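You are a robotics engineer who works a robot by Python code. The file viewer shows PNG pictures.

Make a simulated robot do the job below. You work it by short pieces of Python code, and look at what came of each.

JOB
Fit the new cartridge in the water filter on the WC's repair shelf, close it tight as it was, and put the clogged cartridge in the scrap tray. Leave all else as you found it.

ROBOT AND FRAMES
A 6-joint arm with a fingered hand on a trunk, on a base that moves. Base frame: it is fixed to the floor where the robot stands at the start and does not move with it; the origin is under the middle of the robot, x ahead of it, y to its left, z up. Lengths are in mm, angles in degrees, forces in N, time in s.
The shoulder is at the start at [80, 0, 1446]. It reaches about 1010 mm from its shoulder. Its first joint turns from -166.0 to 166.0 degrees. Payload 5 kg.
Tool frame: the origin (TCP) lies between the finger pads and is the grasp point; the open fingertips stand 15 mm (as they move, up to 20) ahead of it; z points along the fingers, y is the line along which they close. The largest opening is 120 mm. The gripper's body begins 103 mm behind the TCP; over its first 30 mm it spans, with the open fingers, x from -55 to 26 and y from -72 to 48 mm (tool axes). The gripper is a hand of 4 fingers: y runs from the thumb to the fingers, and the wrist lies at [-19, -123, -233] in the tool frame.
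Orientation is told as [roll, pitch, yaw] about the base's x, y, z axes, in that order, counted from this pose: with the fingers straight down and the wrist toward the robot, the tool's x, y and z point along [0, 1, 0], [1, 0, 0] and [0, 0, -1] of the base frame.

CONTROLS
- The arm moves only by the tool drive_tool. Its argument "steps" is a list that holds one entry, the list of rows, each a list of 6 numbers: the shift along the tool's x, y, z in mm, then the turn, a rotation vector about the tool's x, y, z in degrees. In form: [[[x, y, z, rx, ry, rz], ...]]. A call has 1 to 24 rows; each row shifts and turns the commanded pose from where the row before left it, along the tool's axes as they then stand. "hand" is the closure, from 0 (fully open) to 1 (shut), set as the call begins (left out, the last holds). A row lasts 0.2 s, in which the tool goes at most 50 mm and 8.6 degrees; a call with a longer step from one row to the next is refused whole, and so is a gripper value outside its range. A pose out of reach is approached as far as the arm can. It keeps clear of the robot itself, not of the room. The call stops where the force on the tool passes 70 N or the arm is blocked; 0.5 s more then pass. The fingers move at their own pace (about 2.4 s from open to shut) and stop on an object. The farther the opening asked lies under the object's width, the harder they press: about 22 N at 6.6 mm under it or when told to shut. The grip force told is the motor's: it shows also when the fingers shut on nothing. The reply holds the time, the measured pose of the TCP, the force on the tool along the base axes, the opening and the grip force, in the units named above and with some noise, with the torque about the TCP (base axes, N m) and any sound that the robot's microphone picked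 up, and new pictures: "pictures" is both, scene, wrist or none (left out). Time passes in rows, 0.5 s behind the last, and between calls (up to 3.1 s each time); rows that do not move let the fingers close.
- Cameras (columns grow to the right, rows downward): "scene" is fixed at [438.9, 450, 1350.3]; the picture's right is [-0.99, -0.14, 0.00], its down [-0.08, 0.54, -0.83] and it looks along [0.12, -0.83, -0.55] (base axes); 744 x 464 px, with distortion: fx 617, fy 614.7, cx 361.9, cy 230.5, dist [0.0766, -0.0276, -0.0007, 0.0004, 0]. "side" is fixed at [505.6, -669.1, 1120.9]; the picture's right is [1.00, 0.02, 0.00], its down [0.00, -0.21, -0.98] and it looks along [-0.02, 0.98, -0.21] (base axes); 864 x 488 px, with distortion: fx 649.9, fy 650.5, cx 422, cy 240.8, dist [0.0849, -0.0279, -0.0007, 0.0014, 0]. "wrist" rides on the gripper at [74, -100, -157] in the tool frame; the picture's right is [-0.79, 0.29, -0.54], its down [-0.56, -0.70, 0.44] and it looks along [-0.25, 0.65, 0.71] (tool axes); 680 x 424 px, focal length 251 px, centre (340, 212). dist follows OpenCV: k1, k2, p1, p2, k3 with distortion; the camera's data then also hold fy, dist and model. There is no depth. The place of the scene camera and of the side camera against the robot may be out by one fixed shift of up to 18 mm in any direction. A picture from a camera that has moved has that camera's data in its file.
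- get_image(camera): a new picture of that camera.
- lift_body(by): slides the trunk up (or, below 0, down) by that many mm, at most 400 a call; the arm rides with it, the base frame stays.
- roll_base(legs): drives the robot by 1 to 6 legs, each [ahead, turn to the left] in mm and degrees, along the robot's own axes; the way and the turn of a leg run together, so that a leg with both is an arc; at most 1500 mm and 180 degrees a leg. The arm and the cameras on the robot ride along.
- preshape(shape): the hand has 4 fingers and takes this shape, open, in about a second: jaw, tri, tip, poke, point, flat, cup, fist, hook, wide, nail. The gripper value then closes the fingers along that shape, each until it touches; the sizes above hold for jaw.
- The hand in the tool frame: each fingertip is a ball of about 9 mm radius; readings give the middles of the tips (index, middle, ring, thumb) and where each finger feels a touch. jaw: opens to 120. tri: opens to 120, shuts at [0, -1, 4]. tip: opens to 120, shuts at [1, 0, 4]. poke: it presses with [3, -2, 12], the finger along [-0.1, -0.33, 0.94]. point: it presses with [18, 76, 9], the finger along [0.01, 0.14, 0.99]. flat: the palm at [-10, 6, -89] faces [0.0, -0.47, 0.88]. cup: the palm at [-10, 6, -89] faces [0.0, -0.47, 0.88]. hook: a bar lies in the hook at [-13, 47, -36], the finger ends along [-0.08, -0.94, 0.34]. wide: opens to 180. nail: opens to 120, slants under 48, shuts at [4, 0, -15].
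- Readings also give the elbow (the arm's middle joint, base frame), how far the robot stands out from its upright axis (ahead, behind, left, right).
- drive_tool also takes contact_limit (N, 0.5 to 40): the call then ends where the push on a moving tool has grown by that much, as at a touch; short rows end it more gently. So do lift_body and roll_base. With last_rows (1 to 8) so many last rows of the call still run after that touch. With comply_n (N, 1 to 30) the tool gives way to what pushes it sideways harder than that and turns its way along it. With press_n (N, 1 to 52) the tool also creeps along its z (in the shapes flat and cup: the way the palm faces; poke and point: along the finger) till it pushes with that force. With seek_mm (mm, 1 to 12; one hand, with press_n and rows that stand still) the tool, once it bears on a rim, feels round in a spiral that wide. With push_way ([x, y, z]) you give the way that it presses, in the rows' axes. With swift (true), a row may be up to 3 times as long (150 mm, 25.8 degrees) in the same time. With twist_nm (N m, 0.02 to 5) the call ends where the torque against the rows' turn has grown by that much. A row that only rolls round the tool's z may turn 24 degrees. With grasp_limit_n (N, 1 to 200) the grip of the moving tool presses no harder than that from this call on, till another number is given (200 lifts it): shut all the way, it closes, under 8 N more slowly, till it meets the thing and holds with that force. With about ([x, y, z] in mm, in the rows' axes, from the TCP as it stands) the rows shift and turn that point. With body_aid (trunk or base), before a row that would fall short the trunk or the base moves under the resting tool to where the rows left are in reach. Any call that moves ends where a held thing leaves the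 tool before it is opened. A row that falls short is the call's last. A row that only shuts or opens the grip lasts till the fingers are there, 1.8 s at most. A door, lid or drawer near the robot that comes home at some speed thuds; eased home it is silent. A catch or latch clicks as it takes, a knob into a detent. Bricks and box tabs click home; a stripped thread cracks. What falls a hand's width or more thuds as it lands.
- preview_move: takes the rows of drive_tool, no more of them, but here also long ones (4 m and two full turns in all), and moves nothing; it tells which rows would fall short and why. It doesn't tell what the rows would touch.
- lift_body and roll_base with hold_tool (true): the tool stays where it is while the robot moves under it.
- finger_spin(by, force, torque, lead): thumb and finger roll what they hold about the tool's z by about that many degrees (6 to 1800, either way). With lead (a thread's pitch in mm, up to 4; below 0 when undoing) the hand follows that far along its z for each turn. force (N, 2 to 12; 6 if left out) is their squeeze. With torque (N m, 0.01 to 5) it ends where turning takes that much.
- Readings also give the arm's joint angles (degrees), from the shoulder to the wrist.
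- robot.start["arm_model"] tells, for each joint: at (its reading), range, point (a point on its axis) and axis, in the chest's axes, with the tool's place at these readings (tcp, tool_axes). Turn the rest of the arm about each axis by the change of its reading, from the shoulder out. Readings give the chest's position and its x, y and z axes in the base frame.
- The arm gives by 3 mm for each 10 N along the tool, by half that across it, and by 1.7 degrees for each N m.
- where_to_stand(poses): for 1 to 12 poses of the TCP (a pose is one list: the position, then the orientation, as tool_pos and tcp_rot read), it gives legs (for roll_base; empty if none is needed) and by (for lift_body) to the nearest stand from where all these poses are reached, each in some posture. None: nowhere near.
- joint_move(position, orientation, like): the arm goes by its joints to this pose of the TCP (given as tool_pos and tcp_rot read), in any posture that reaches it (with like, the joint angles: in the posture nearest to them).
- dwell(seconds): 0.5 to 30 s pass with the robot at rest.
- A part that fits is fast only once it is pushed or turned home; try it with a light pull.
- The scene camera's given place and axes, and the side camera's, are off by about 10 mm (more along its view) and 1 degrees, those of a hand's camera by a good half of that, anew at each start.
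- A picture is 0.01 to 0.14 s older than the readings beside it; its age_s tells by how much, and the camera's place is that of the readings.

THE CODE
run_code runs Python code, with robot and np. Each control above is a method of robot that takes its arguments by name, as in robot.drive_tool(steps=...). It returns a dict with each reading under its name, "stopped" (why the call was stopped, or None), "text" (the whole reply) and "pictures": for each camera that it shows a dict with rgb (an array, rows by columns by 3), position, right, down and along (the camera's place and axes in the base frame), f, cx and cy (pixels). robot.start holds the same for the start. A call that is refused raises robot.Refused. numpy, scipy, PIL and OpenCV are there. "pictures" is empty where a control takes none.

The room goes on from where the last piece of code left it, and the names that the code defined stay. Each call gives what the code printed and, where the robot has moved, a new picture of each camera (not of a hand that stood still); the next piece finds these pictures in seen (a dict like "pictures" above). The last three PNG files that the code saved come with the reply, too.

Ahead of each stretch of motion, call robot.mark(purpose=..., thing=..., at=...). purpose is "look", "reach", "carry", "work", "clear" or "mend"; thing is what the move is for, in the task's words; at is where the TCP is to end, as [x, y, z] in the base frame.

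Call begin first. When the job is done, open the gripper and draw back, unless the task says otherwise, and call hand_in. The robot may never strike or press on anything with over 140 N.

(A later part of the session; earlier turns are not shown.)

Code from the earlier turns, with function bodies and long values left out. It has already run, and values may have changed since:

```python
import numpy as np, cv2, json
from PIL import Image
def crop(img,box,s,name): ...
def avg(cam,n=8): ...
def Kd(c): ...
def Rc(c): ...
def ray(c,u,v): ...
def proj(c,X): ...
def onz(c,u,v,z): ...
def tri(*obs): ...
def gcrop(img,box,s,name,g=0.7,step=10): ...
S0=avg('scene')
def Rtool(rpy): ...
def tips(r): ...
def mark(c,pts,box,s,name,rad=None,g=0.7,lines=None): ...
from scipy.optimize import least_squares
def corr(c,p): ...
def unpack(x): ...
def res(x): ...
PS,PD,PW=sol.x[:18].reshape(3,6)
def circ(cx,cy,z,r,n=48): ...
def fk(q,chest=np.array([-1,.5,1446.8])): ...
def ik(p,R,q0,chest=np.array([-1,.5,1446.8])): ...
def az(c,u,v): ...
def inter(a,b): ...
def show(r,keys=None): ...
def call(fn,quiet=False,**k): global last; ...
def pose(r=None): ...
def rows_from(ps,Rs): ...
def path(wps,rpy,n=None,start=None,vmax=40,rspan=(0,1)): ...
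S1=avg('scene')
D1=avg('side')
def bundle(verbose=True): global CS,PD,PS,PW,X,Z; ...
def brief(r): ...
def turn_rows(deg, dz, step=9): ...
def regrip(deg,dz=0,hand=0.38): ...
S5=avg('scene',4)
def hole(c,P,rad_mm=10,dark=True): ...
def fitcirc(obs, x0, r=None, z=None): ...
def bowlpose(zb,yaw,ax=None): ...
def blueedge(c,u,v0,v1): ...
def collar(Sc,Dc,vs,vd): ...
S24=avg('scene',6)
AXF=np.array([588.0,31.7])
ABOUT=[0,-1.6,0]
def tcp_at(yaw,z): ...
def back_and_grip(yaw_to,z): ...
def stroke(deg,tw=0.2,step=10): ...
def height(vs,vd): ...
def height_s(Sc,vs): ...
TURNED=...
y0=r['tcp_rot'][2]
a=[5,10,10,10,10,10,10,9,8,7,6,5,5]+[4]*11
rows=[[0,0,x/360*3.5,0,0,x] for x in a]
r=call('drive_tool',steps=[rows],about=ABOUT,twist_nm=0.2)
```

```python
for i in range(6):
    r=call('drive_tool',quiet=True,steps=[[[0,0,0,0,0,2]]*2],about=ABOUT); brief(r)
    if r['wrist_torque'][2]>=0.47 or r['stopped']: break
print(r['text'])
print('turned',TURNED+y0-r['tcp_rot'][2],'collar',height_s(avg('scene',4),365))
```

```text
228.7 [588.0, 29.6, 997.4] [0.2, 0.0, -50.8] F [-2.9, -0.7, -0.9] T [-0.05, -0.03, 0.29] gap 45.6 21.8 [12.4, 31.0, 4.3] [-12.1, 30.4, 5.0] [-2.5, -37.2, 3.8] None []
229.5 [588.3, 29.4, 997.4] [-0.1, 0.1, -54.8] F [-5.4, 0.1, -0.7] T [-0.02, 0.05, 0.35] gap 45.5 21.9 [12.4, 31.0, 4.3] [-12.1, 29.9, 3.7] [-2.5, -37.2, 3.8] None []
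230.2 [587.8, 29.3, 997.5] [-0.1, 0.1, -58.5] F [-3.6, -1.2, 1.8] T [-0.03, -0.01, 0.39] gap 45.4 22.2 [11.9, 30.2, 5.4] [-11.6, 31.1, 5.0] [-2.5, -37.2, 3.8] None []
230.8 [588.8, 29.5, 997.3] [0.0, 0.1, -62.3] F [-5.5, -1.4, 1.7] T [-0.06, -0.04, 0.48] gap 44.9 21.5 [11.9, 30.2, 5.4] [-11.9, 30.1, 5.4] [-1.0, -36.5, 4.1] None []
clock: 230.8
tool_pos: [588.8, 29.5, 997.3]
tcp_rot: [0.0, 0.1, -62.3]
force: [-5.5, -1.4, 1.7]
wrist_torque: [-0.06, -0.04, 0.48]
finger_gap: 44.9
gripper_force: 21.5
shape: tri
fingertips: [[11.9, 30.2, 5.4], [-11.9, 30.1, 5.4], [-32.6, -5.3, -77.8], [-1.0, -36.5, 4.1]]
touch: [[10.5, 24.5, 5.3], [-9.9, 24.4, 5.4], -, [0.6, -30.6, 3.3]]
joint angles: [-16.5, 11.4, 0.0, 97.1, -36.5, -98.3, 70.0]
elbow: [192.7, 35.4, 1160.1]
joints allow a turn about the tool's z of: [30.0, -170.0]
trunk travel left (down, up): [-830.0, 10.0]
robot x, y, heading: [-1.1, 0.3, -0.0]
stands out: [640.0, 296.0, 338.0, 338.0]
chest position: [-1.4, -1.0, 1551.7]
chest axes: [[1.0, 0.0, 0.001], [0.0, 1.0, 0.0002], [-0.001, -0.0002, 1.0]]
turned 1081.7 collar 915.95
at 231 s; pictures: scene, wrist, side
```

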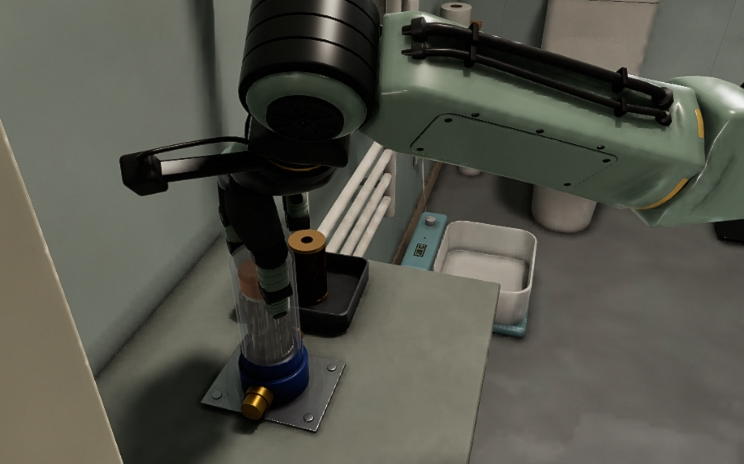

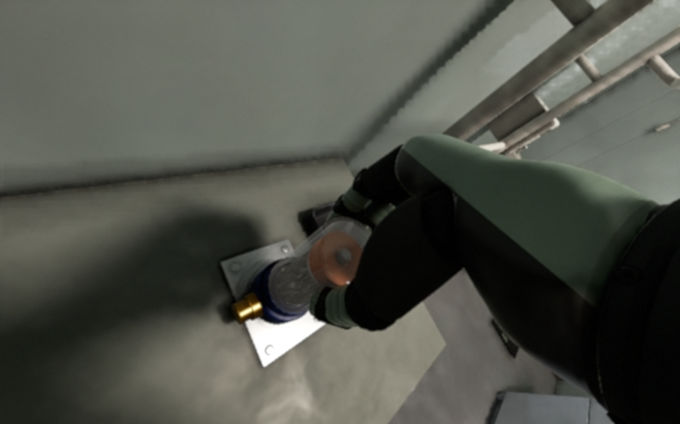

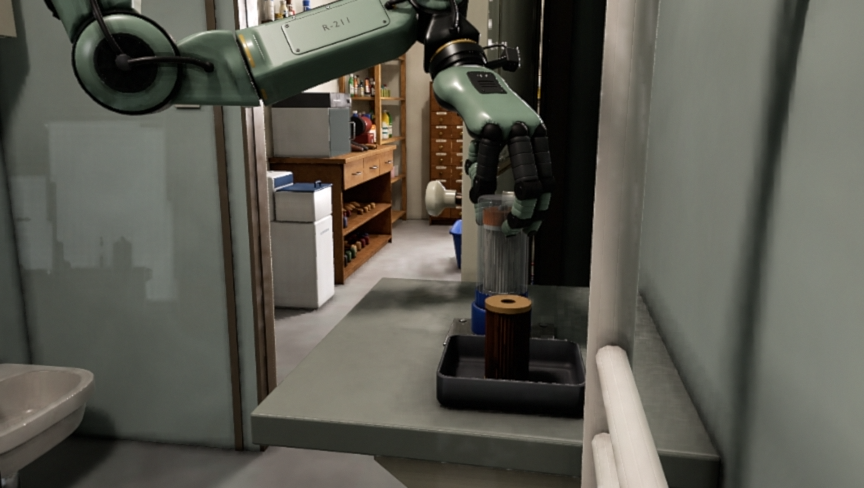

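```python
for i in range(2):
    r=call('drive_tool',quiet=True,steps=[[[0,0,0,0,0,1.75]]*2],about=ABOUT); brief(r)
    if r['wrist_torque'][2]>=0.62 or r['stopped']: break
print(r['text'])
print('turned',TURNED+y0-r['tcp_rot'][2],'collar',height_s(avg('scene',6),365))
```

```text
231.5 [588.9, 29.5, 997.2] [0.0, 0.4, -65.7] F [-6.4, 1.4, 1.7] T [-0.12, -0.08, 0.55] gap 44.8 21.9 [11.9, 30.2, 5.4] [-12.1, 29.9, 3.8] [-1.5, -37.2, 4.0] None []
232.4 [589.2, 29.8, 997.3] [0.1, 0.1, -68.7] F [-4.1, 1.0, 0.6] T [-0.05, -0.07, 0.83] gap 44.7 21.9 [11.9, 30.2, 5.4] [-10.6, 30.7, 5.1] [-2.3, -37.4, 3.2] None []
clock: 232.4
tool_pos: [589.2, 29.8, 997.3]
tcp_rot: [0.1, 0.1, -68.7]
force: [-4.1, 1.0, 0.6]
wrist_torque: [-0.05, -0.07, 0.83]
finger_gap: 44.7
gripper_force: 21.9
shape: tri
fingertips: [[11.9, 30.2, 5.4], [-10.6, 30.7, 5.1], [-32.6, -5.3, -77.8], [-2.3, -37.4, 3.2]]
touch: [[10.9, 24.7, 5.1], [-10.3, 24.3, 5.1], -, [-2.3, -29.5, 3.0]]
joint angles: [-17.0, 13.2, 0.0, 94.7, -37.6, -101.7, 75.8]
elbow: [204.6, 37.7, 1163.8]
joints allow a turn about the tool's z of: [20.0, -180.0]
trunk travel left (down, up): [-830.0, 10.0]
robot x, y, heading: [-1.1, 0.3, -0.0]
stands out: [635.0, 296.0, 338.0, 338.0]
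chest position: [-0.5, -0.5, 1551.6]
chest axes: [[1.0, 0.0001, 0.0004], [-0.0001, 1.0, -0.0001], [-0.0004, 0.0001, 1.0]]
turned 1088.1 collar 915.84
at 232 s; pictures: scene, wrist, side
```

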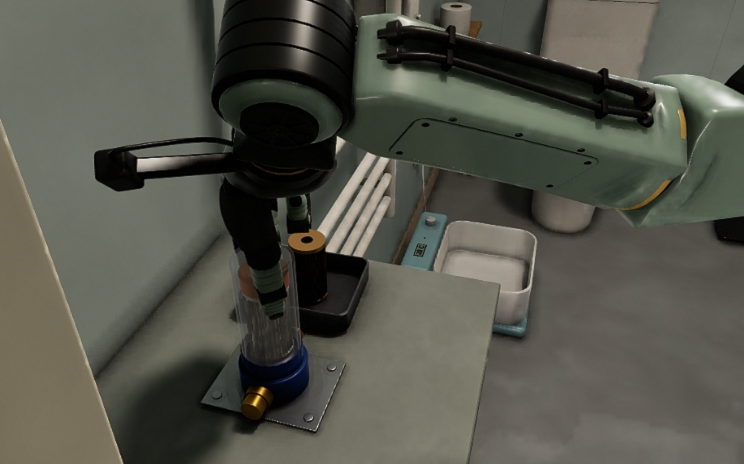

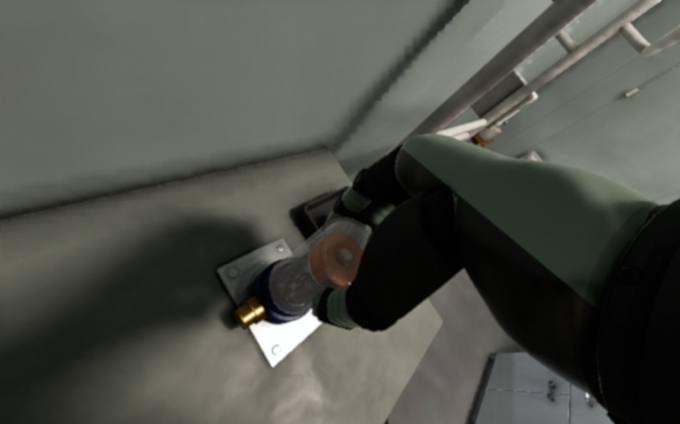

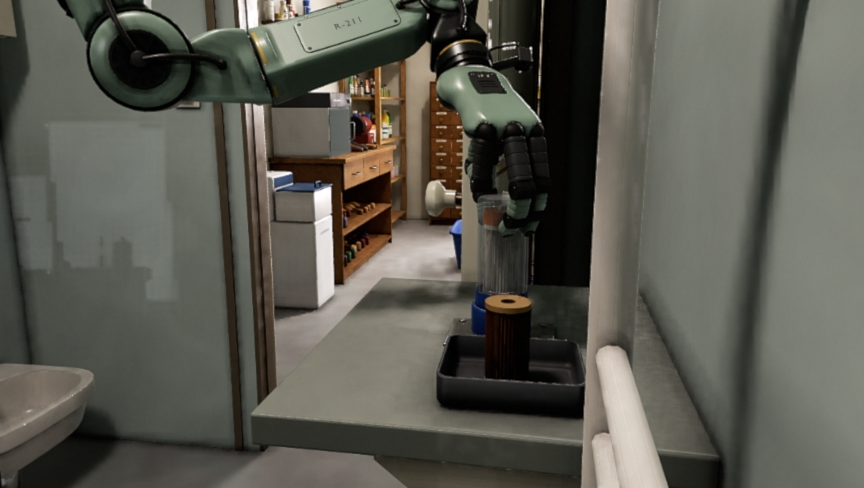

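```python
robot.mark(purpose='clear',thing='filter bowl',at=[500,-40,1110])
r=call('drive_tool',quiet=True,steps=[[[0]*6]],hand=0.3); brief(r)
p0=pose()[0]
rows=path([(p0[0],p0[1],1048),(560,8,1095),(505,-45,1110)],[0,0,0],vmax=30,rspan=(0.2,1))
print(robot.preview_move(steps=[rows])['text'])
r=call('drive_tool',steps=[rows],hand=0.0)
SF=avg('scene',6);DF=avg('side',6);WF=avg('wrist',4)
print('collar',height_s(SF,365),'was',height_s(S1,365))
gcrop(np.hstack([S1['rgb'][215:464,190:400],SF['rgb'][215:464,190:400]]),(0,0,420,249),3.5,'a.png')
gcrop(np.hstack([D1['rgb'][175:425,420:600],DF['rgb'][175:425,420:600]]),(0,0,360,250),4,'b.png')
d=np.abs(SF['rgb'].astype(int)-S1['rgb']).max(2); Image.fromarray(np.clip(d*4,0,255).astype(np.uint8)).save('c.png')
```

```text
234.9 [588.7, 29.8, 997.3] [0.2, -0.1, -67.5] F [0.9, 0.2, -0.4] T [0.02, 0.01, -0.01] gap 84.3 0.0 [11.3, 51.2, 5.3] [-11.3, 50.4, 5.1] [0.1, -51.7, 3.9] None []
every row is in reach
fingertips at the last pose, as now bent (base frame): [[555.0, -33.0, 1105.0], [554.0, -55.0, 1105.0], [494.0, -75.0, 1177.0], [451.0, -39.0, 1107.0]]
clock: 238.1 | tool_pos: [501.1, -40.7, 1110.8] | tcp_rot: [0.3, 0.0, -2.4] | force: [-0.3, 0.7, 0.2] | wrist_torque: [0.02, 0.0, 0.0] | finger_gap: 114.0 | gripper_force: 0.1 | fingertips: [[11.2, 69.0, 3.6], [-10.5, 68.8, 4.9], [-32.9, -7.5, -65.1], [0.3, -69.4, 1.5]] | joint angles: [10.7, -1.6, 0.0, 134.2, 5.2, -95.8, -6.0] | joints allow a turn about the tool's z of: [60.0, -60.0]
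collar 915.95 was 916.02
at 238 s; pictures: scene, wrist, side, a.png, b.png, c.png
```

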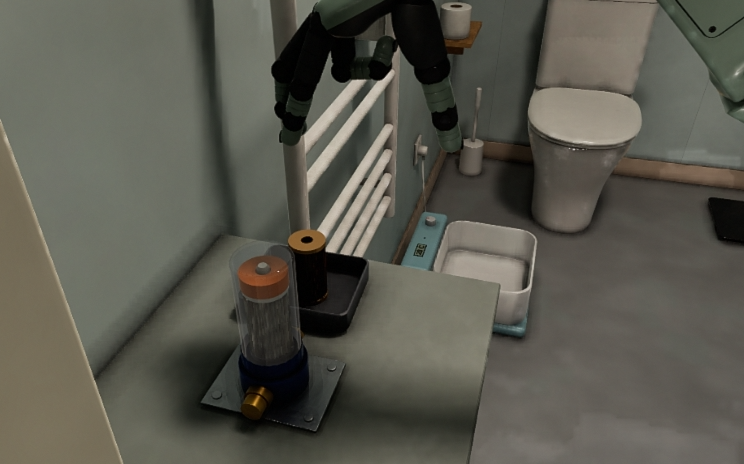

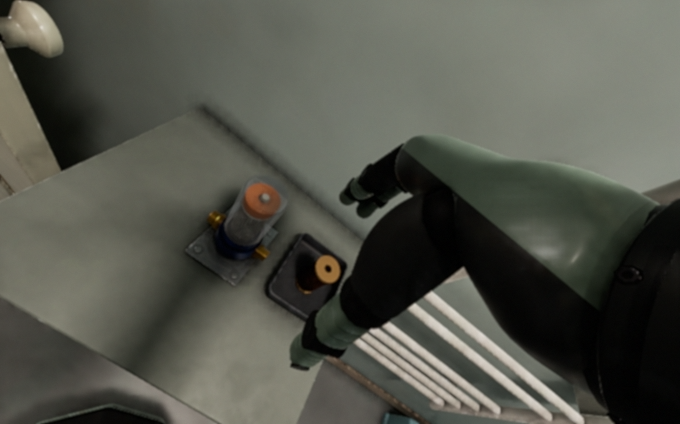

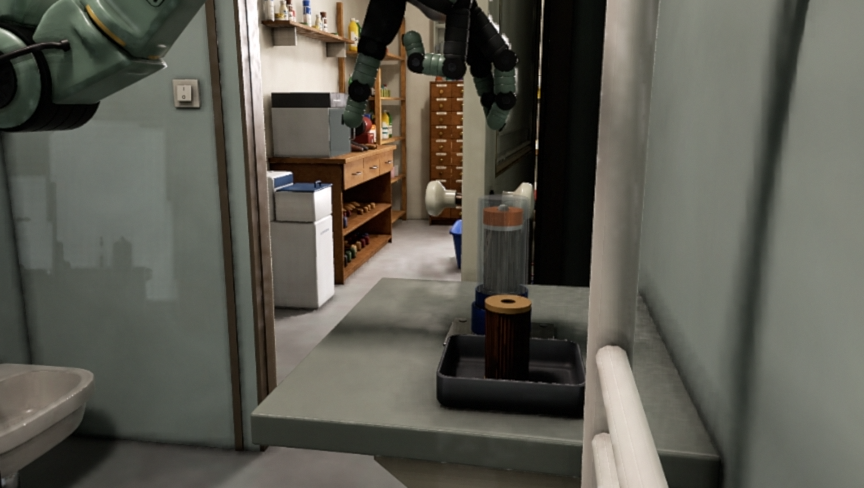

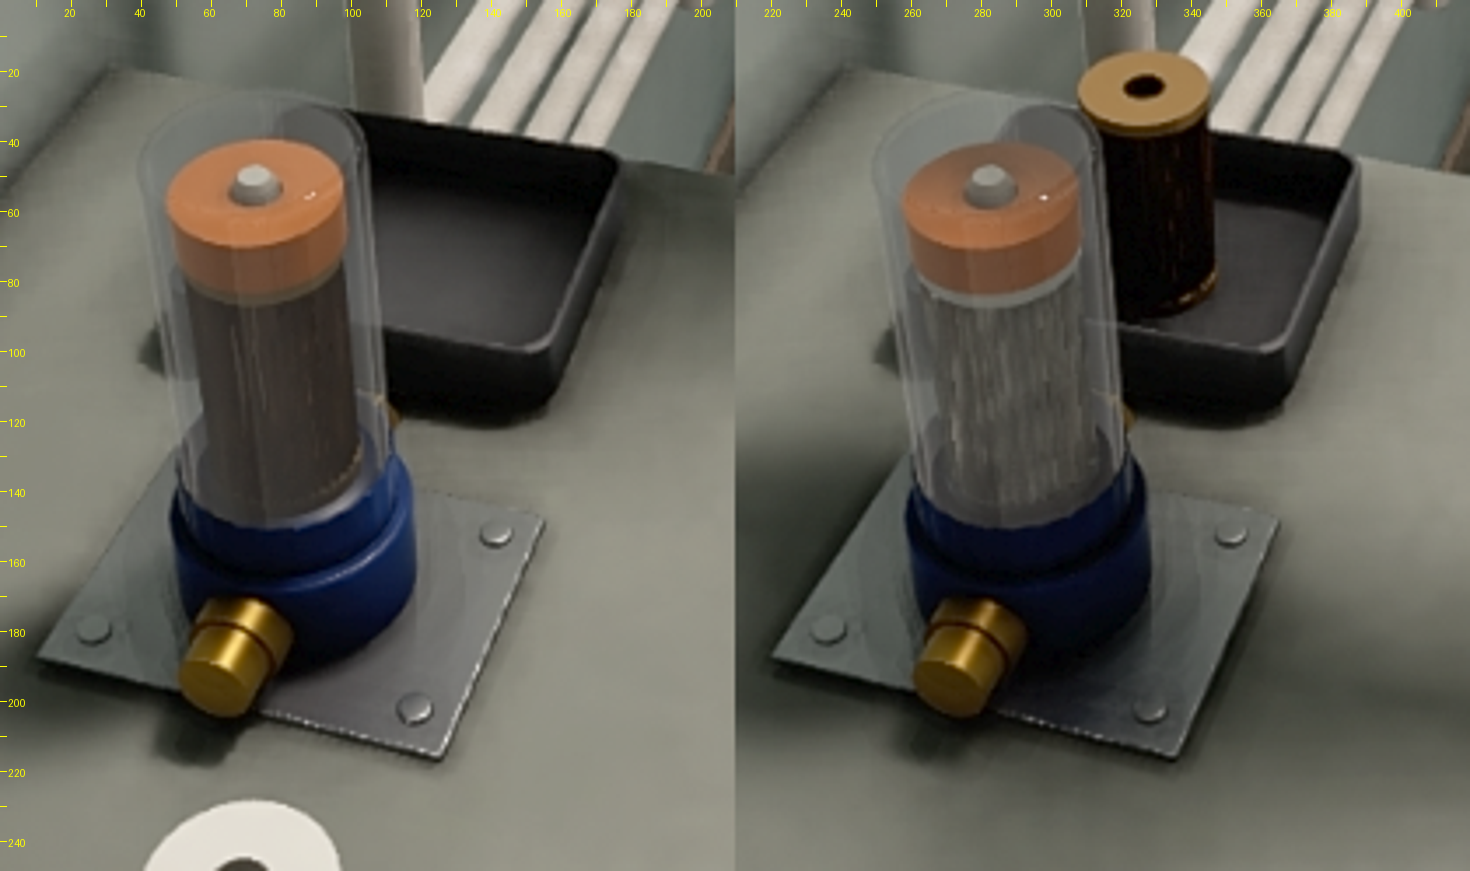

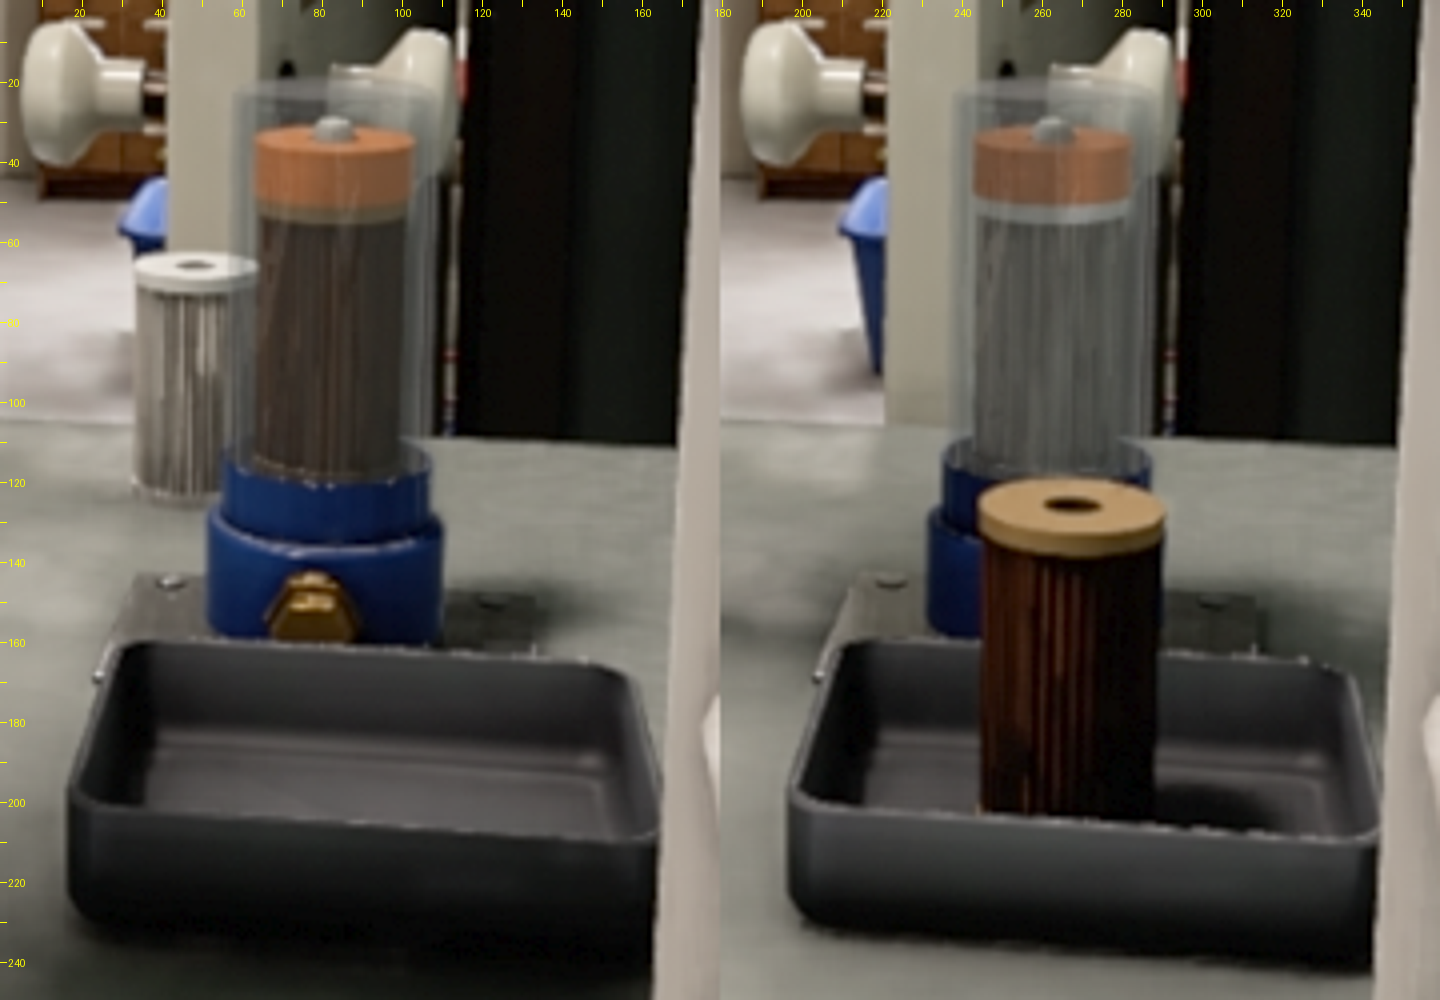

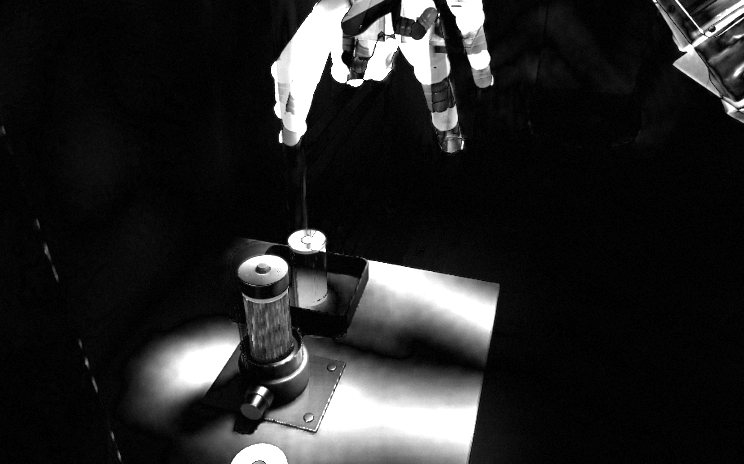

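Request:
hand_in()

```text
Handed in.
```

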